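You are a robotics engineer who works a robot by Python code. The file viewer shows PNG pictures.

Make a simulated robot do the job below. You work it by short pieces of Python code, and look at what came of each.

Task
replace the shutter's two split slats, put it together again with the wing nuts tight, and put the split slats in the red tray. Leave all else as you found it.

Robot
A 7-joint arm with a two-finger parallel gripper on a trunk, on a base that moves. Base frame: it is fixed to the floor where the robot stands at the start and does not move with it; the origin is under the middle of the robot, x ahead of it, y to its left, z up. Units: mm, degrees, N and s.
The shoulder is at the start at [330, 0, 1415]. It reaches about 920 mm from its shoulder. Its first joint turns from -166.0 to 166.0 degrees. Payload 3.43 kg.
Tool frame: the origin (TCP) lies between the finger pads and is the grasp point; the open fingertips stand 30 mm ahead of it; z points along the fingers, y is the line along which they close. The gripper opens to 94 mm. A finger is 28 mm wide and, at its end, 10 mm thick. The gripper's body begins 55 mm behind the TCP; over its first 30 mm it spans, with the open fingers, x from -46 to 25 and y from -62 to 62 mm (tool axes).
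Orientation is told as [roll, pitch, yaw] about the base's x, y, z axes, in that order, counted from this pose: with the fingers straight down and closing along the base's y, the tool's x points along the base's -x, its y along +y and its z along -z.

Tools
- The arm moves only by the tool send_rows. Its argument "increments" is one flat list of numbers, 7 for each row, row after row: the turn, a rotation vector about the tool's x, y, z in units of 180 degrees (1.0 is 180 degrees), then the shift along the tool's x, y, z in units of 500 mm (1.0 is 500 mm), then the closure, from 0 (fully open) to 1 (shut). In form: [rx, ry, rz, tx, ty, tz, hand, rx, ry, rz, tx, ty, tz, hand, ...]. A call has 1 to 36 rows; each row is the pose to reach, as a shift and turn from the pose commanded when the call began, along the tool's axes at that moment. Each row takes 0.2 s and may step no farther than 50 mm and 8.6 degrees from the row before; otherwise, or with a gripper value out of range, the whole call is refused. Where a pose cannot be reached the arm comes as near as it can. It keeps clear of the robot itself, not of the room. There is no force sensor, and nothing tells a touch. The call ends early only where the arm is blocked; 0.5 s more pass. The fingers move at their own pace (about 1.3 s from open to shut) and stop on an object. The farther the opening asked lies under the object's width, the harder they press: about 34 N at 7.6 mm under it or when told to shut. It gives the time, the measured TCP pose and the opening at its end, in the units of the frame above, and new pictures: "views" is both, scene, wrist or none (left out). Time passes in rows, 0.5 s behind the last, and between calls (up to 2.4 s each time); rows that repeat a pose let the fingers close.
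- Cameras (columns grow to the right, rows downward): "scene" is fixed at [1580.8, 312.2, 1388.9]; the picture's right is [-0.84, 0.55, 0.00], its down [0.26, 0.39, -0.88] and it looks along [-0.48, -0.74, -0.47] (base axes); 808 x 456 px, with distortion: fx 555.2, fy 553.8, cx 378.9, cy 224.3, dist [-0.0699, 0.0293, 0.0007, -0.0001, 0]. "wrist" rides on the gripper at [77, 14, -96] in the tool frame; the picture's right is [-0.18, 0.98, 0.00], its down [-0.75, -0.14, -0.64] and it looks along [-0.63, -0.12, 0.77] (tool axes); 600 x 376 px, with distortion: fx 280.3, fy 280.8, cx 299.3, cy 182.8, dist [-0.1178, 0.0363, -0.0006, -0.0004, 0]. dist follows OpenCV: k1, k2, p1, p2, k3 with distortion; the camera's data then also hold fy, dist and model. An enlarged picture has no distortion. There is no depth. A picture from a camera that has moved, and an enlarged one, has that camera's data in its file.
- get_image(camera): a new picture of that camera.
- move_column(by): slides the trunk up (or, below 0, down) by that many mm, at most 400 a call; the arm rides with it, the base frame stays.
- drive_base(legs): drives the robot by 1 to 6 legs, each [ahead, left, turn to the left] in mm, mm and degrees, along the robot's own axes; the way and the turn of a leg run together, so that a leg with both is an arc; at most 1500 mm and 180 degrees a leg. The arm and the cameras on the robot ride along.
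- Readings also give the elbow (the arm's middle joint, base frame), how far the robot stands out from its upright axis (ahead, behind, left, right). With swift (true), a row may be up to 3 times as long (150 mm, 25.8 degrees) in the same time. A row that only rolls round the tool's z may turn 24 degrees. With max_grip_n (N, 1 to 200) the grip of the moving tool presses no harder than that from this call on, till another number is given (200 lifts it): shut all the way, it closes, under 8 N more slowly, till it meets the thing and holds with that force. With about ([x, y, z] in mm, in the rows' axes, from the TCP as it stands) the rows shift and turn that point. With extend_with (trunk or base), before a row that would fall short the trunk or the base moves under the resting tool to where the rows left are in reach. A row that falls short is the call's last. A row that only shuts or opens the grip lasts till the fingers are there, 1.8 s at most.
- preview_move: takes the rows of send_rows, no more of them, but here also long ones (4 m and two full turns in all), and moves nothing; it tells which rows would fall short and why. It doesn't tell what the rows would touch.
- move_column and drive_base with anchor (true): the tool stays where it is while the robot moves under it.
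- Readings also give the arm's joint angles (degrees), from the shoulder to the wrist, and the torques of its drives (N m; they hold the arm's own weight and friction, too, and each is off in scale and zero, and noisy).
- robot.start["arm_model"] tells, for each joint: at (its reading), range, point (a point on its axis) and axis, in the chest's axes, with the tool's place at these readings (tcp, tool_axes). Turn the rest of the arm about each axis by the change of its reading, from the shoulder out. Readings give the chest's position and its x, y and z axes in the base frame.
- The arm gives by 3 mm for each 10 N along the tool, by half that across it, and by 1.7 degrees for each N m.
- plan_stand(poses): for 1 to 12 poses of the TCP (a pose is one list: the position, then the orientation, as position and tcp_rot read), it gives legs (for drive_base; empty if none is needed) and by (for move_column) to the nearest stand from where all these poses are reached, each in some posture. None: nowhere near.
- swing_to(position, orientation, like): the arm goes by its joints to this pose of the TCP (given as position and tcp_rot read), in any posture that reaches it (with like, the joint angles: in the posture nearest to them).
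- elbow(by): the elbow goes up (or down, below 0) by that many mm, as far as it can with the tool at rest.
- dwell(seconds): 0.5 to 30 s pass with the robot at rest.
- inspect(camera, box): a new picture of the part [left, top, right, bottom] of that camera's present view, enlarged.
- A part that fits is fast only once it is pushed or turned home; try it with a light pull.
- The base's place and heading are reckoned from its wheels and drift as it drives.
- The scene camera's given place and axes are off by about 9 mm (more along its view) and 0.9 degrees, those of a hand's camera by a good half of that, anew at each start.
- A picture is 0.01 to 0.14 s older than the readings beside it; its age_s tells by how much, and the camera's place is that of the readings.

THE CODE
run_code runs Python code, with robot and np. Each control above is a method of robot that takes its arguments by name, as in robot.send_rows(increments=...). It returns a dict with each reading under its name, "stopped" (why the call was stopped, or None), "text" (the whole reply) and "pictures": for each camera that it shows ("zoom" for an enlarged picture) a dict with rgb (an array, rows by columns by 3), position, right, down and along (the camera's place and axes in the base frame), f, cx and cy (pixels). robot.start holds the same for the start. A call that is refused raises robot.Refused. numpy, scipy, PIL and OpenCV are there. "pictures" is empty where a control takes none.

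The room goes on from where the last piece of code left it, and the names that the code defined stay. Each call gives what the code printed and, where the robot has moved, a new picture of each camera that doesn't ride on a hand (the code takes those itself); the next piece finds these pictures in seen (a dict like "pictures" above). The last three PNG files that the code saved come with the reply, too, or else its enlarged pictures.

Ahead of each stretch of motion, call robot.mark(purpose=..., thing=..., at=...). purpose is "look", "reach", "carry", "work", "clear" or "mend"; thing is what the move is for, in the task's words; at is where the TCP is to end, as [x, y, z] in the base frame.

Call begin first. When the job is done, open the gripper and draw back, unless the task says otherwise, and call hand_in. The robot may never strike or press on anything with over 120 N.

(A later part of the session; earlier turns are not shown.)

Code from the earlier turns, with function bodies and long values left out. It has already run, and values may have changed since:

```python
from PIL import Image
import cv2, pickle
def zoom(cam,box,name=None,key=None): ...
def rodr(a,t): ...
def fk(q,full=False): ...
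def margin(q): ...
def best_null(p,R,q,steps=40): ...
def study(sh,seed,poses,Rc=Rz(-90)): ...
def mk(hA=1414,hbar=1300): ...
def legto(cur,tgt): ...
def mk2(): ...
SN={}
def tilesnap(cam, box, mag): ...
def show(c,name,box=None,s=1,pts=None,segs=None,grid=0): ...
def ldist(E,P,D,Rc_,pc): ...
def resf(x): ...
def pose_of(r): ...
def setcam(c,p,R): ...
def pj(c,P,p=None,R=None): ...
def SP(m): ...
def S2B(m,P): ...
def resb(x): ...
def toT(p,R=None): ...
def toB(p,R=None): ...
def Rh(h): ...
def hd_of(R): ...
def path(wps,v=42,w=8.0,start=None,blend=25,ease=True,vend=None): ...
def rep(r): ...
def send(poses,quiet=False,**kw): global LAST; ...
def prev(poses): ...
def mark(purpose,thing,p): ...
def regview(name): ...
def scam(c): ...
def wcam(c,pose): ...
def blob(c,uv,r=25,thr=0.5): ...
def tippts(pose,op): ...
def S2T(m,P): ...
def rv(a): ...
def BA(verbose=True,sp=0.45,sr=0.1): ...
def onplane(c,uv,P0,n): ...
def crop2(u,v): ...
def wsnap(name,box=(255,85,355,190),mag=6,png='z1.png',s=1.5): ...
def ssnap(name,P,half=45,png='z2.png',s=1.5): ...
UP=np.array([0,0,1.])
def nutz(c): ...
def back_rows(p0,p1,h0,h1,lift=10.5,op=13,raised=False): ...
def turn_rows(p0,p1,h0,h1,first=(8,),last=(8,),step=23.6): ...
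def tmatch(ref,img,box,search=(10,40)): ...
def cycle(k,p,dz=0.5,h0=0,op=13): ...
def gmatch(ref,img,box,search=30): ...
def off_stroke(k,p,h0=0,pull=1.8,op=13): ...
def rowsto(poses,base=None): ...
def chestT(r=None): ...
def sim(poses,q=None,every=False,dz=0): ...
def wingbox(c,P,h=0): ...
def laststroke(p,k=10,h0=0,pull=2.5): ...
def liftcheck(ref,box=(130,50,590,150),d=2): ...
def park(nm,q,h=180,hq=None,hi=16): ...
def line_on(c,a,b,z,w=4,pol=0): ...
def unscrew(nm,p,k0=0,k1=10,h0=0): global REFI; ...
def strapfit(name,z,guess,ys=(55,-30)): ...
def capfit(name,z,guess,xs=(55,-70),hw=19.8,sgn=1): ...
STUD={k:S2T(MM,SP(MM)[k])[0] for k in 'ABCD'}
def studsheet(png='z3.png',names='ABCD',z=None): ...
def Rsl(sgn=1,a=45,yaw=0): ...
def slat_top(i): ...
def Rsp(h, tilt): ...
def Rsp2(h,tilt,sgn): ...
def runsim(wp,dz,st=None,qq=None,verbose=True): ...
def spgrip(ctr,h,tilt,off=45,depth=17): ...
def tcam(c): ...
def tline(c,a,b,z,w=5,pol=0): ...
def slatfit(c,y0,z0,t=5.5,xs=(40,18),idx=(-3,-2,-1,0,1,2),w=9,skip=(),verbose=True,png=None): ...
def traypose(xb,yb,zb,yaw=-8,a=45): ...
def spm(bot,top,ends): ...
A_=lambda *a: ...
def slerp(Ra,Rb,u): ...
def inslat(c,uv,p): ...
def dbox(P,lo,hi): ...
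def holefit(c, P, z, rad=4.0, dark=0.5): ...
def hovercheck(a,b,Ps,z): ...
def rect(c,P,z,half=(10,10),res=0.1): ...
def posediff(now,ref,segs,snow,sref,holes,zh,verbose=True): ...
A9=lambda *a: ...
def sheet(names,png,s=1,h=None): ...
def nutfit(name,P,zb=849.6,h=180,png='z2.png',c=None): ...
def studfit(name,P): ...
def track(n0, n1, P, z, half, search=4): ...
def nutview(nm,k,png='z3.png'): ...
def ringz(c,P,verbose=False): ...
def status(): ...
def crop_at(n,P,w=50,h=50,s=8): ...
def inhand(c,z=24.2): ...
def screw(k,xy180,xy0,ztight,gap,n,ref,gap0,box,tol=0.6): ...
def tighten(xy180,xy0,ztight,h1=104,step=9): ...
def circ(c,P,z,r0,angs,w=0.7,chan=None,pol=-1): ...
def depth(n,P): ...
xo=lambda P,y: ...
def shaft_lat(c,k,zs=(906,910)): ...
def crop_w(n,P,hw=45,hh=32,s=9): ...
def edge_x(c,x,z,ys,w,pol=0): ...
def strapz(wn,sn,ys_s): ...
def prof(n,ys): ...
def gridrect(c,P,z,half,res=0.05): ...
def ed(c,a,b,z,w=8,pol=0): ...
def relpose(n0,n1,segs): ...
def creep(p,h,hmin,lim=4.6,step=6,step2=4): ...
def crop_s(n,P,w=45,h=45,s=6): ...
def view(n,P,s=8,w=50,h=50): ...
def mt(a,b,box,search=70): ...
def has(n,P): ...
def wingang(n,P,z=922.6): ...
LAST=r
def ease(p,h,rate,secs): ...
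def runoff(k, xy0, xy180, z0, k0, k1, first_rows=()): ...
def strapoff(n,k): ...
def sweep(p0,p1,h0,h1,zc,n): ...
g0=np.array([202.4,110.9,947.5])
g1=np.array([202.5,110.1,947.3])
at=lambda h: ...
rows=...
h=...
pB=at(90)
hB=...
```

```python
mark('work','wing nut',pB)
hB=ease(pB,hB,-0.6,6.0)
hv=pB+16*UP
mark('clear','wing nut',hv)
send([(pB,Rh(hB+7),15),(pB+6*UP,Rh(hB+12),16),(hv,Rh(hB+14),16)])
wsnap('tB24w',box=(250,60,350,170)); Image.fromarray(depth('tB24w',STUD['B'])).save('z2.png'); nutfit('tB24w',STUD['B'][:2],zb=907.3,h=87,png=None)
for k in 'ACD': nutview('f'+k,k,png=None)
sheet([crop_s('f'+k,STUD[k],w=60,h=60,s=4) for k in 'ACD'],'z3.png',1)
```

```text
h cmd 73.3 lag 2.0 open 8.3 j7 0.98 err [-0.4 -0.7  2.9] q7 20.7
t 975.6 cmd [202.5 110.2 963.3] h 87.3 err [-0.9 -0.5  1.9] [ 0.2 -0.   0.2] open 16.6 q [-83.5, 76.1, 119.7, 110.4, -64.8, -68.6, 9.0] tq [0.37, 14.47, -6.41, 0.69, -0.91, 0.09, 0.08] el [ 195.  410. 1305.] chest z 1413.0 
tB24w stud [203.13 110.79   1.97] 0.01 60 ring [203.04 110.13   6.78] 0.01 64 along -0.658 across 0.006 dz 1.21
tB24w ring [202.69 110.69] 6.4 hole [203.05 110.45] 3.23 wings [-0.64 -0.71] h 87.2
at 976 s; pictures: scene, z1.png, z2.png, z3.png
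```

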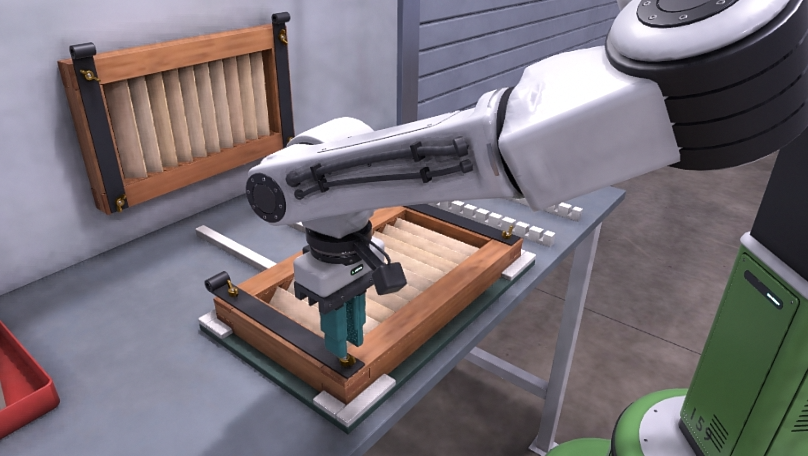

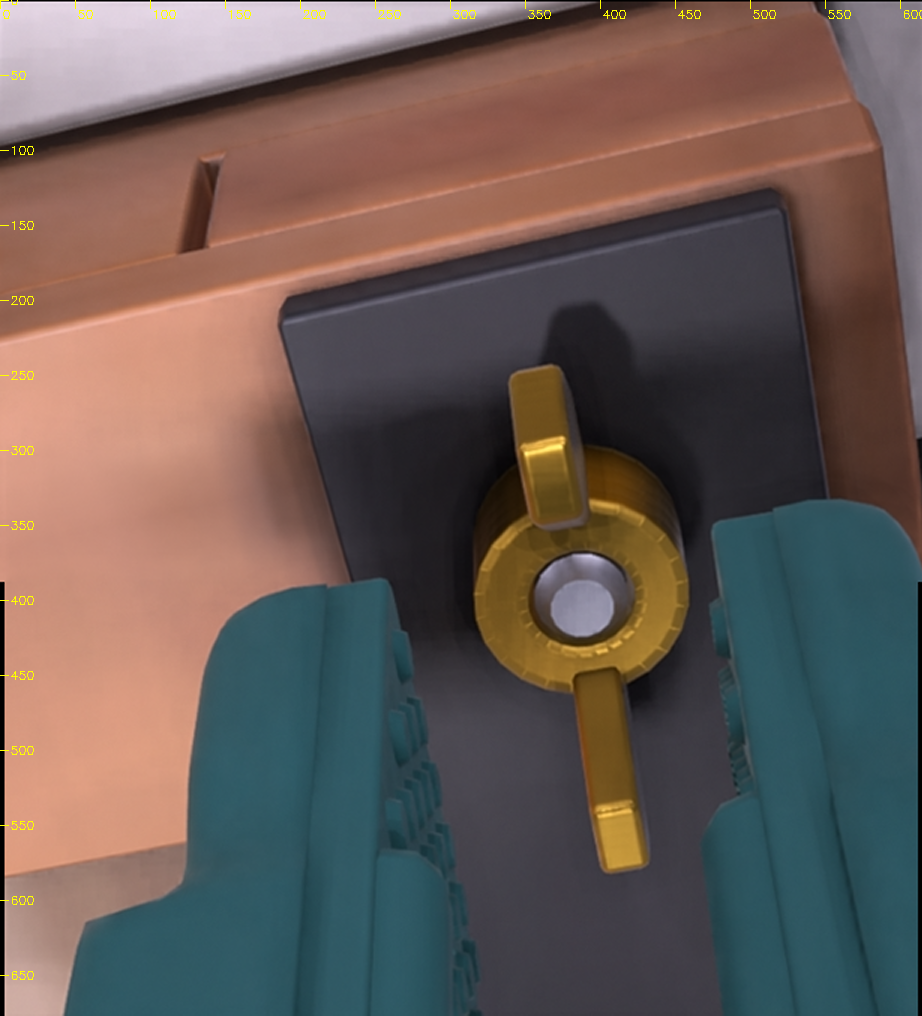

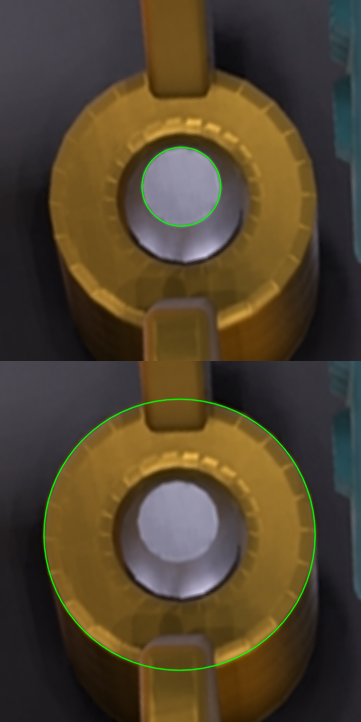

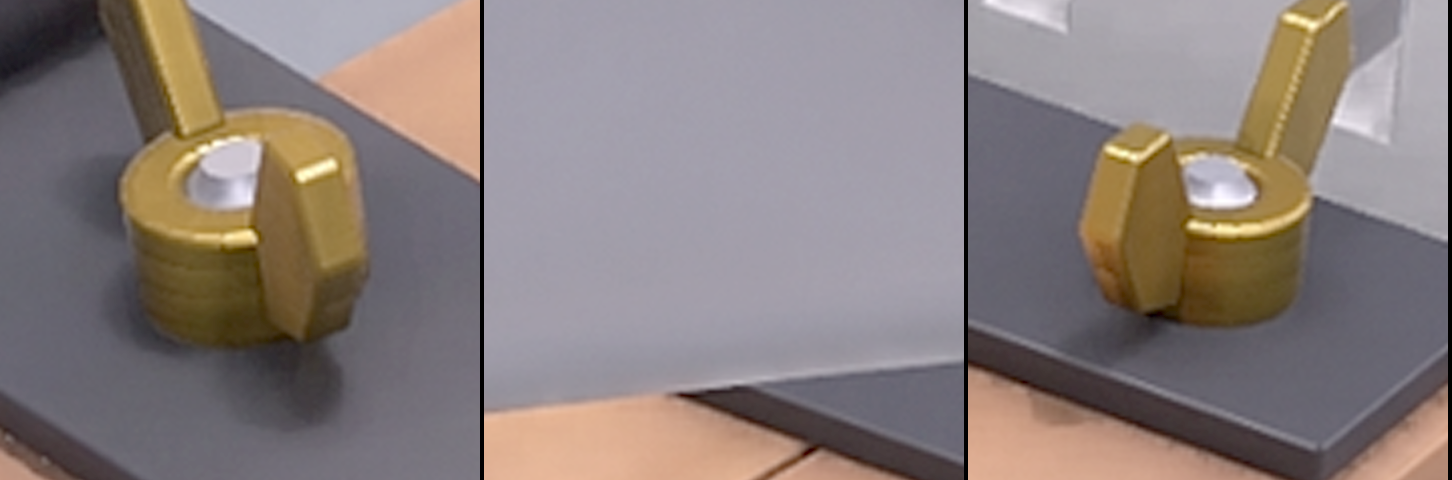

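```python
pe=np.array([170,150,1160.])
wps=[(np.array([202,112,1000.]),Rh(88),40),(pe,Rh(95),94)]
rows=path(wps); prev(rows)
print([np.round(s[2]) for s in sim(rows)][-1])
mark('clear','shutter',pe)
send(rows)
c=regview('END'); Image.fromarray(cv2.resize(c['rgb'],None,fx=2,fy=2,interpolation=cv2.INTER_CUBIC)).save('z1.png')
SN['sEnd']=tilesnap('scene',[170,160,560,440],3); show(SN['sEnd'],'z2.png',s=1.0,grid=200)
SN['sTray']=zoom('scene',[0,300,200,456]); show(SN['sTray'],'z3.png',s=1.0,grid=200)
```

```text
6 rows: every row is in reach
[ 171.  474. 1431.]
t 977.3 cmd [ 170.  150. 1160.] h 95.0 err [ 0.4 -0.5  1.5] [ 0.1 -0.2  0.1] open 93.9 q [-95.4, 88.8, 97.7, 132.0, -83.6, -85.2, -0.1] tq [-0.11, 13.43, -6.27, -1.06, -0.86, -0.06, 0.03] el [ 165.  478. 1397.] chest z 1412.5
at 977 s; pictures: scene, z1.png, z2.png, z3.png
```

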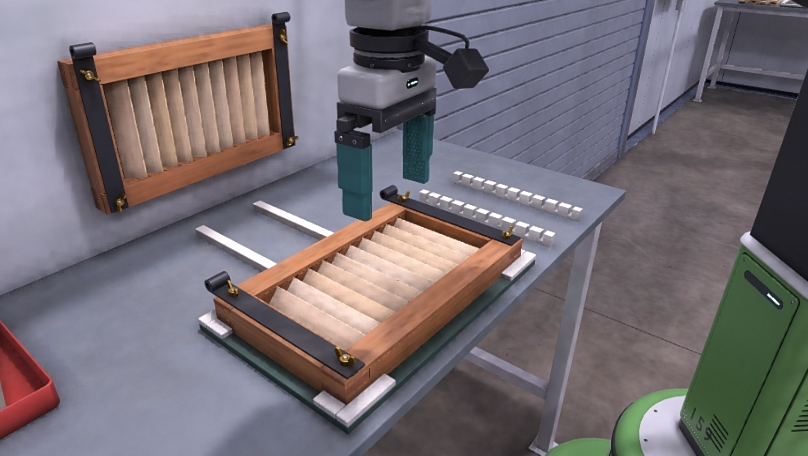

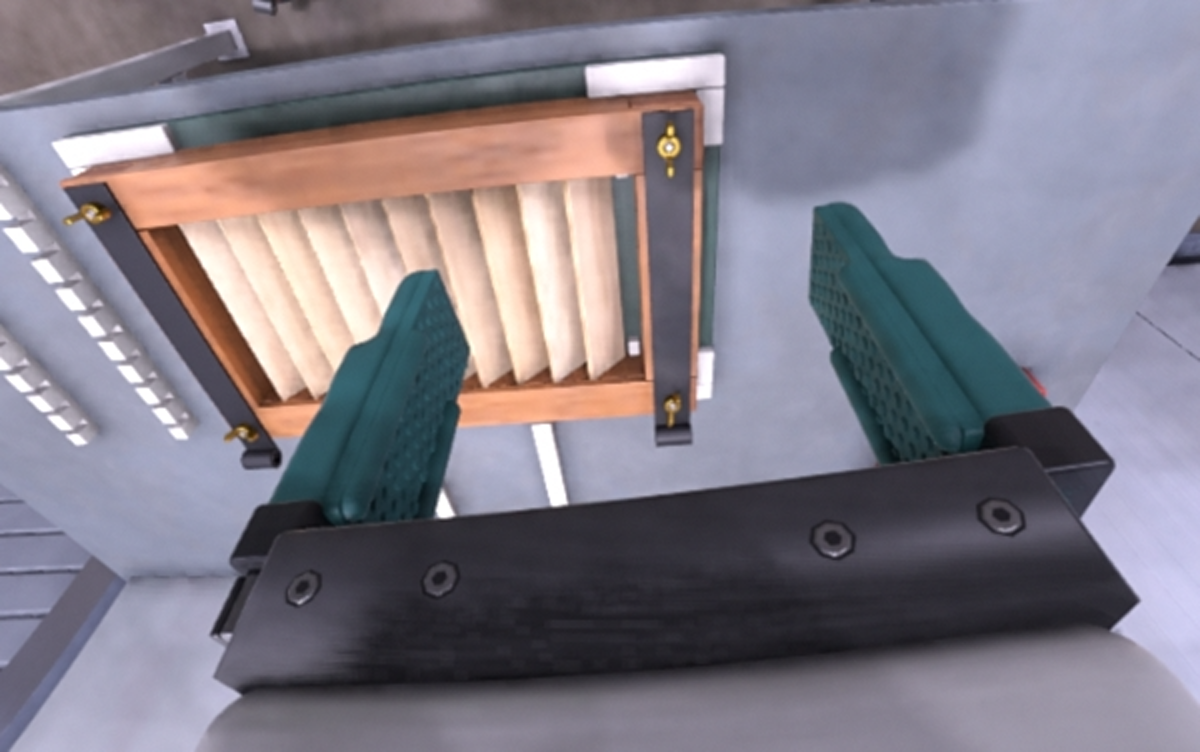

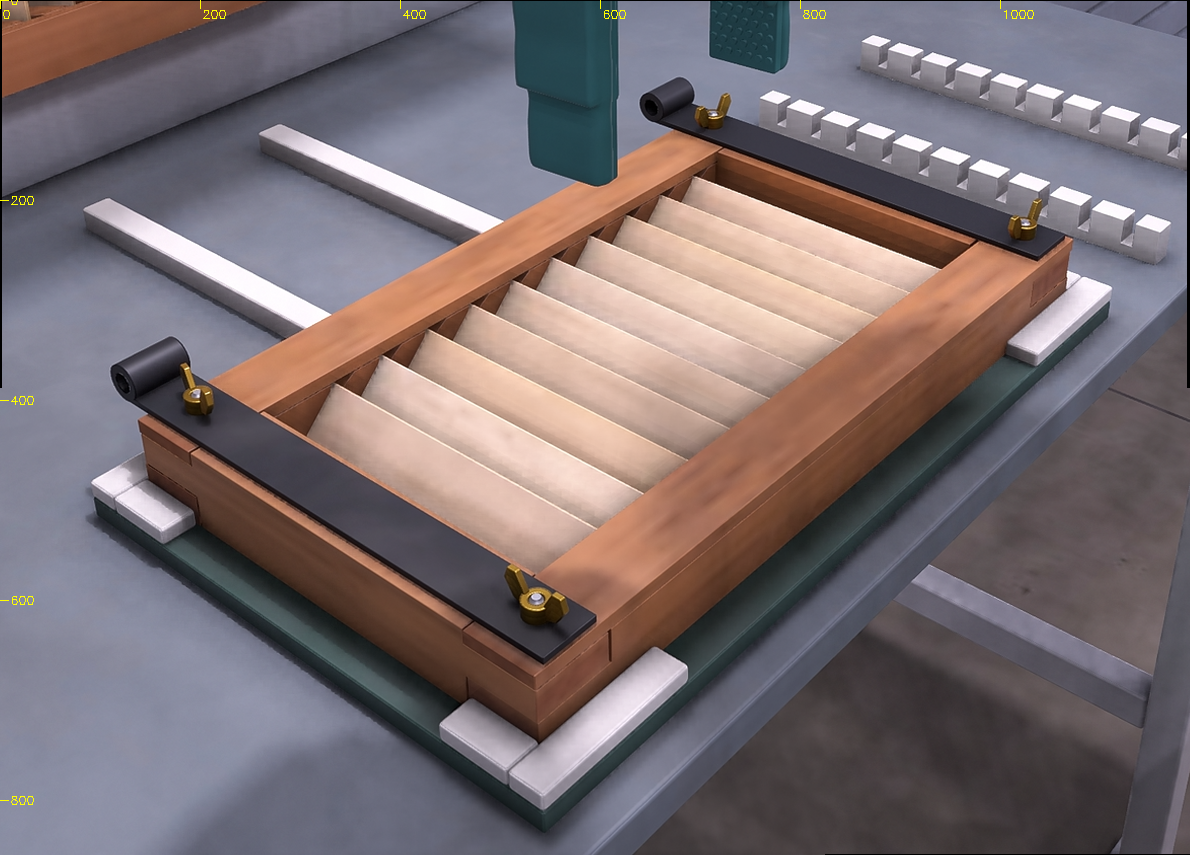

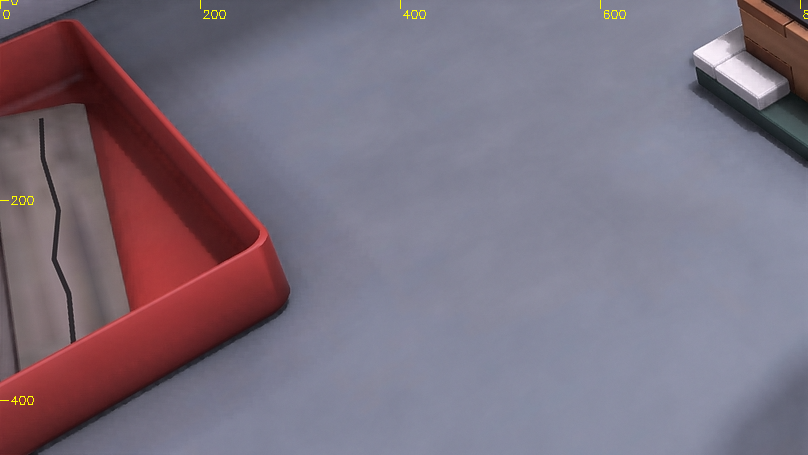

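```python
c0=scam(SN['s2']); SN['sEnd5']=tilesnap('scene',[180,170,550,440],5); c1=scam(SN['sEnd5'])
a=rect(c0,np.array([0,-10.]),903.7,half=(250,190),res=0.5); b=rect(c1,np.array([0,-10.]),903.7,half=(250,190),res=0.5)
Image.fromarray(np.hstack([a[:,::-1],b[:,::-1]])).save('z1.png')
for k in 'ABCD': nutview('f'+k,k,png=None)
top=np.hstack([crop_s('s2',STUD[k],w=60,h=50,s=4) for k in 'ABCD']); bot=np.hstack([crop_s('f'+k,STUD[k],w=60,h=50,s=4) for k in 'ABCD'])
Image.fromarray(np.vstack([top,bot])).save('z2.png')
```

```text
at 977 s; pictures: z2.png
```

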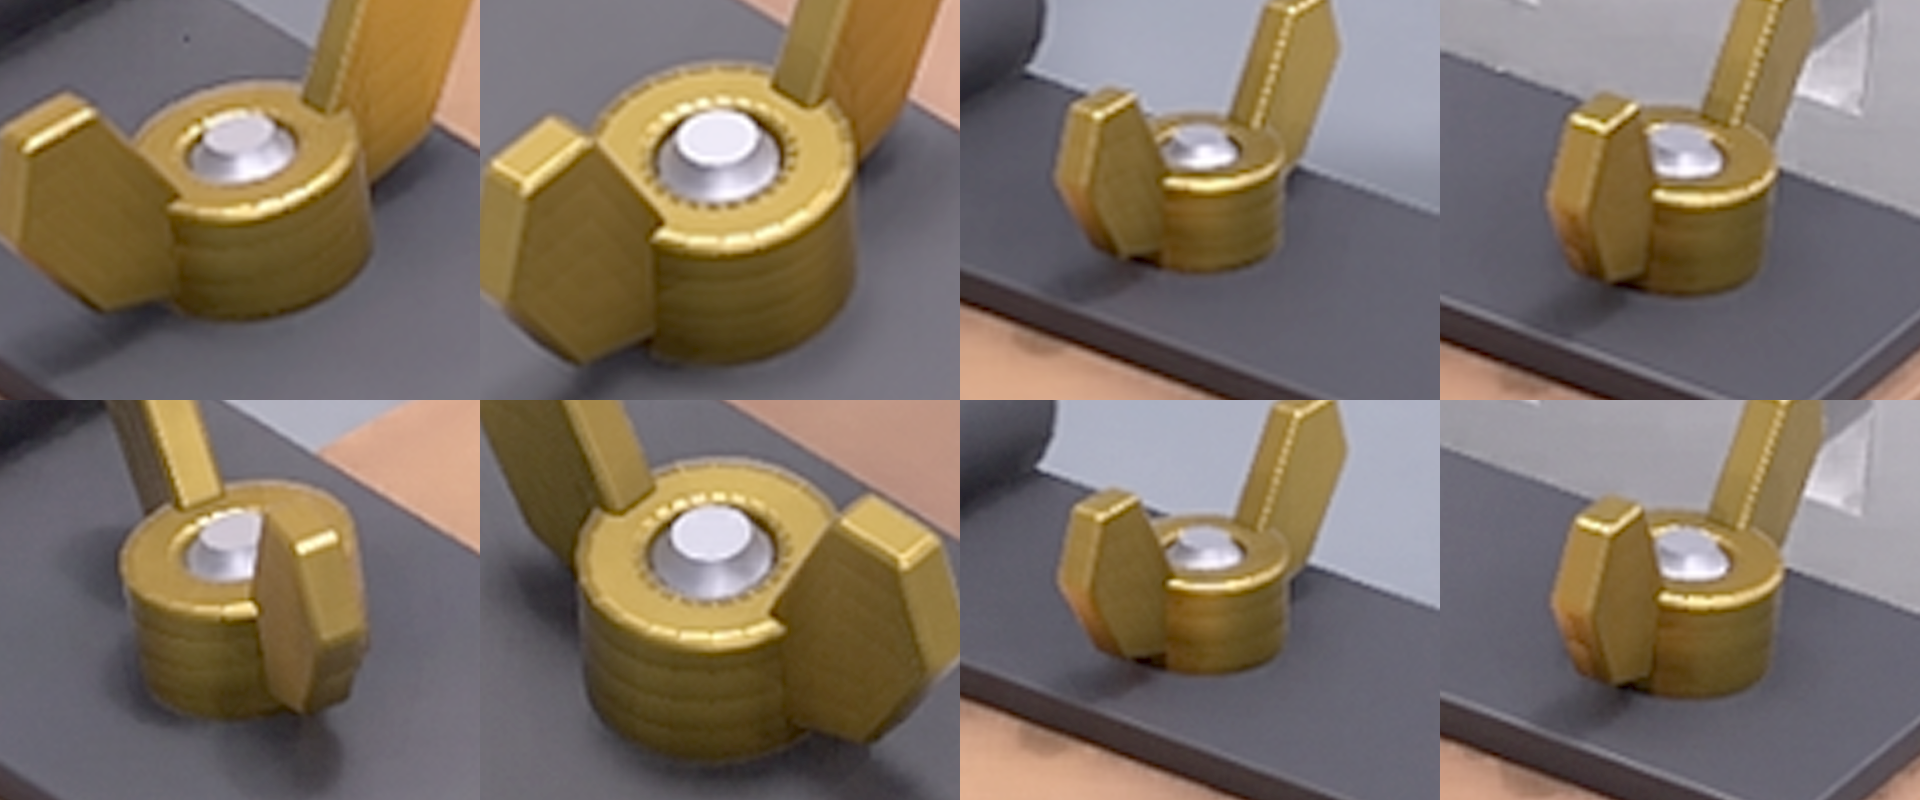

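```python
Image.fromarray(np.hstack([a[:,::-1],b[:,::-1]])).resize((1800,684)).save('z3.png')
```

```text
at 977 s; pictures: z3.png
```

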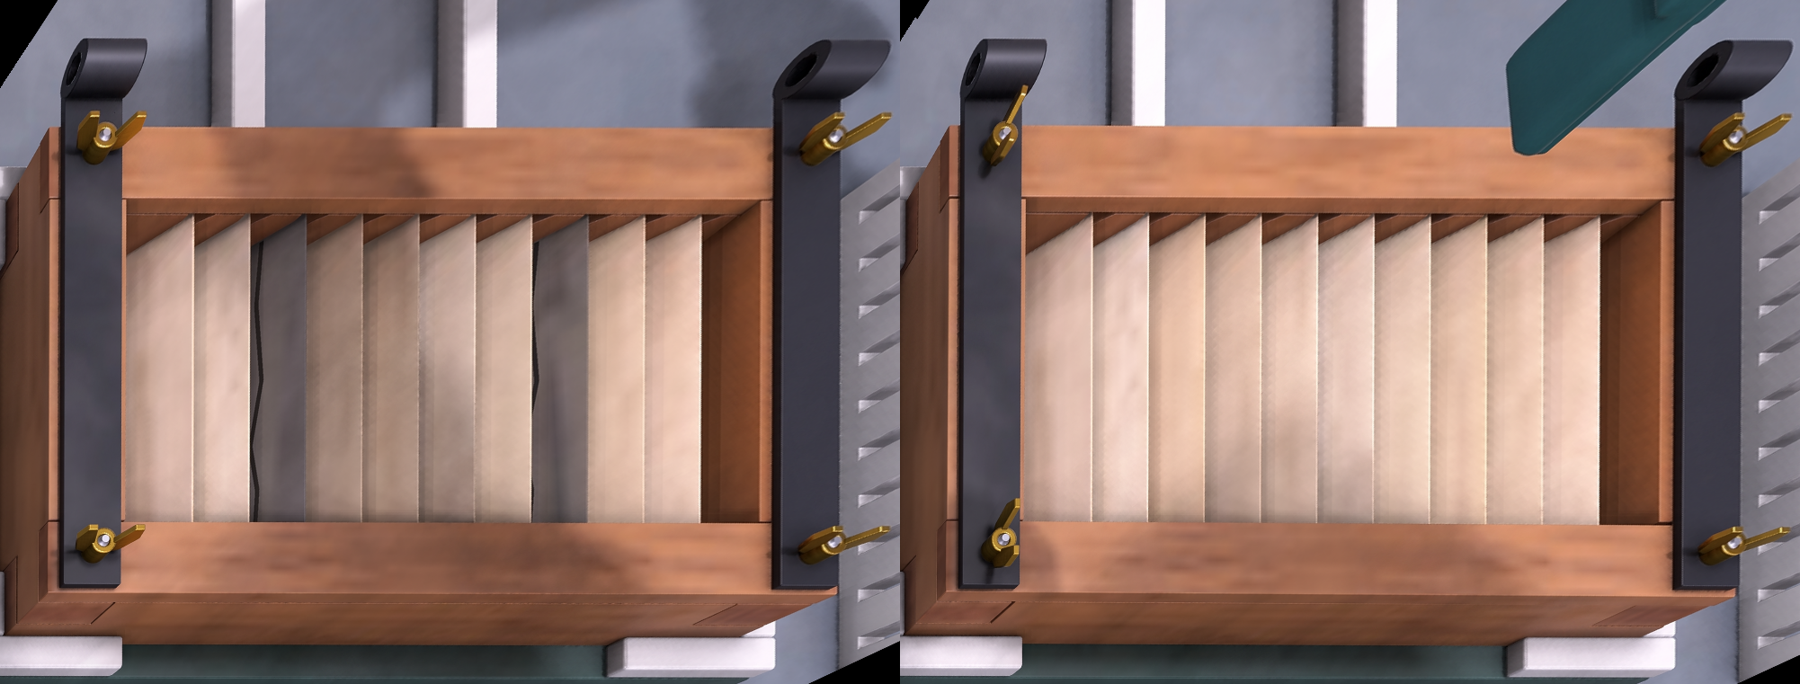

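Request:
hand_in()

```text
Handed in.
```

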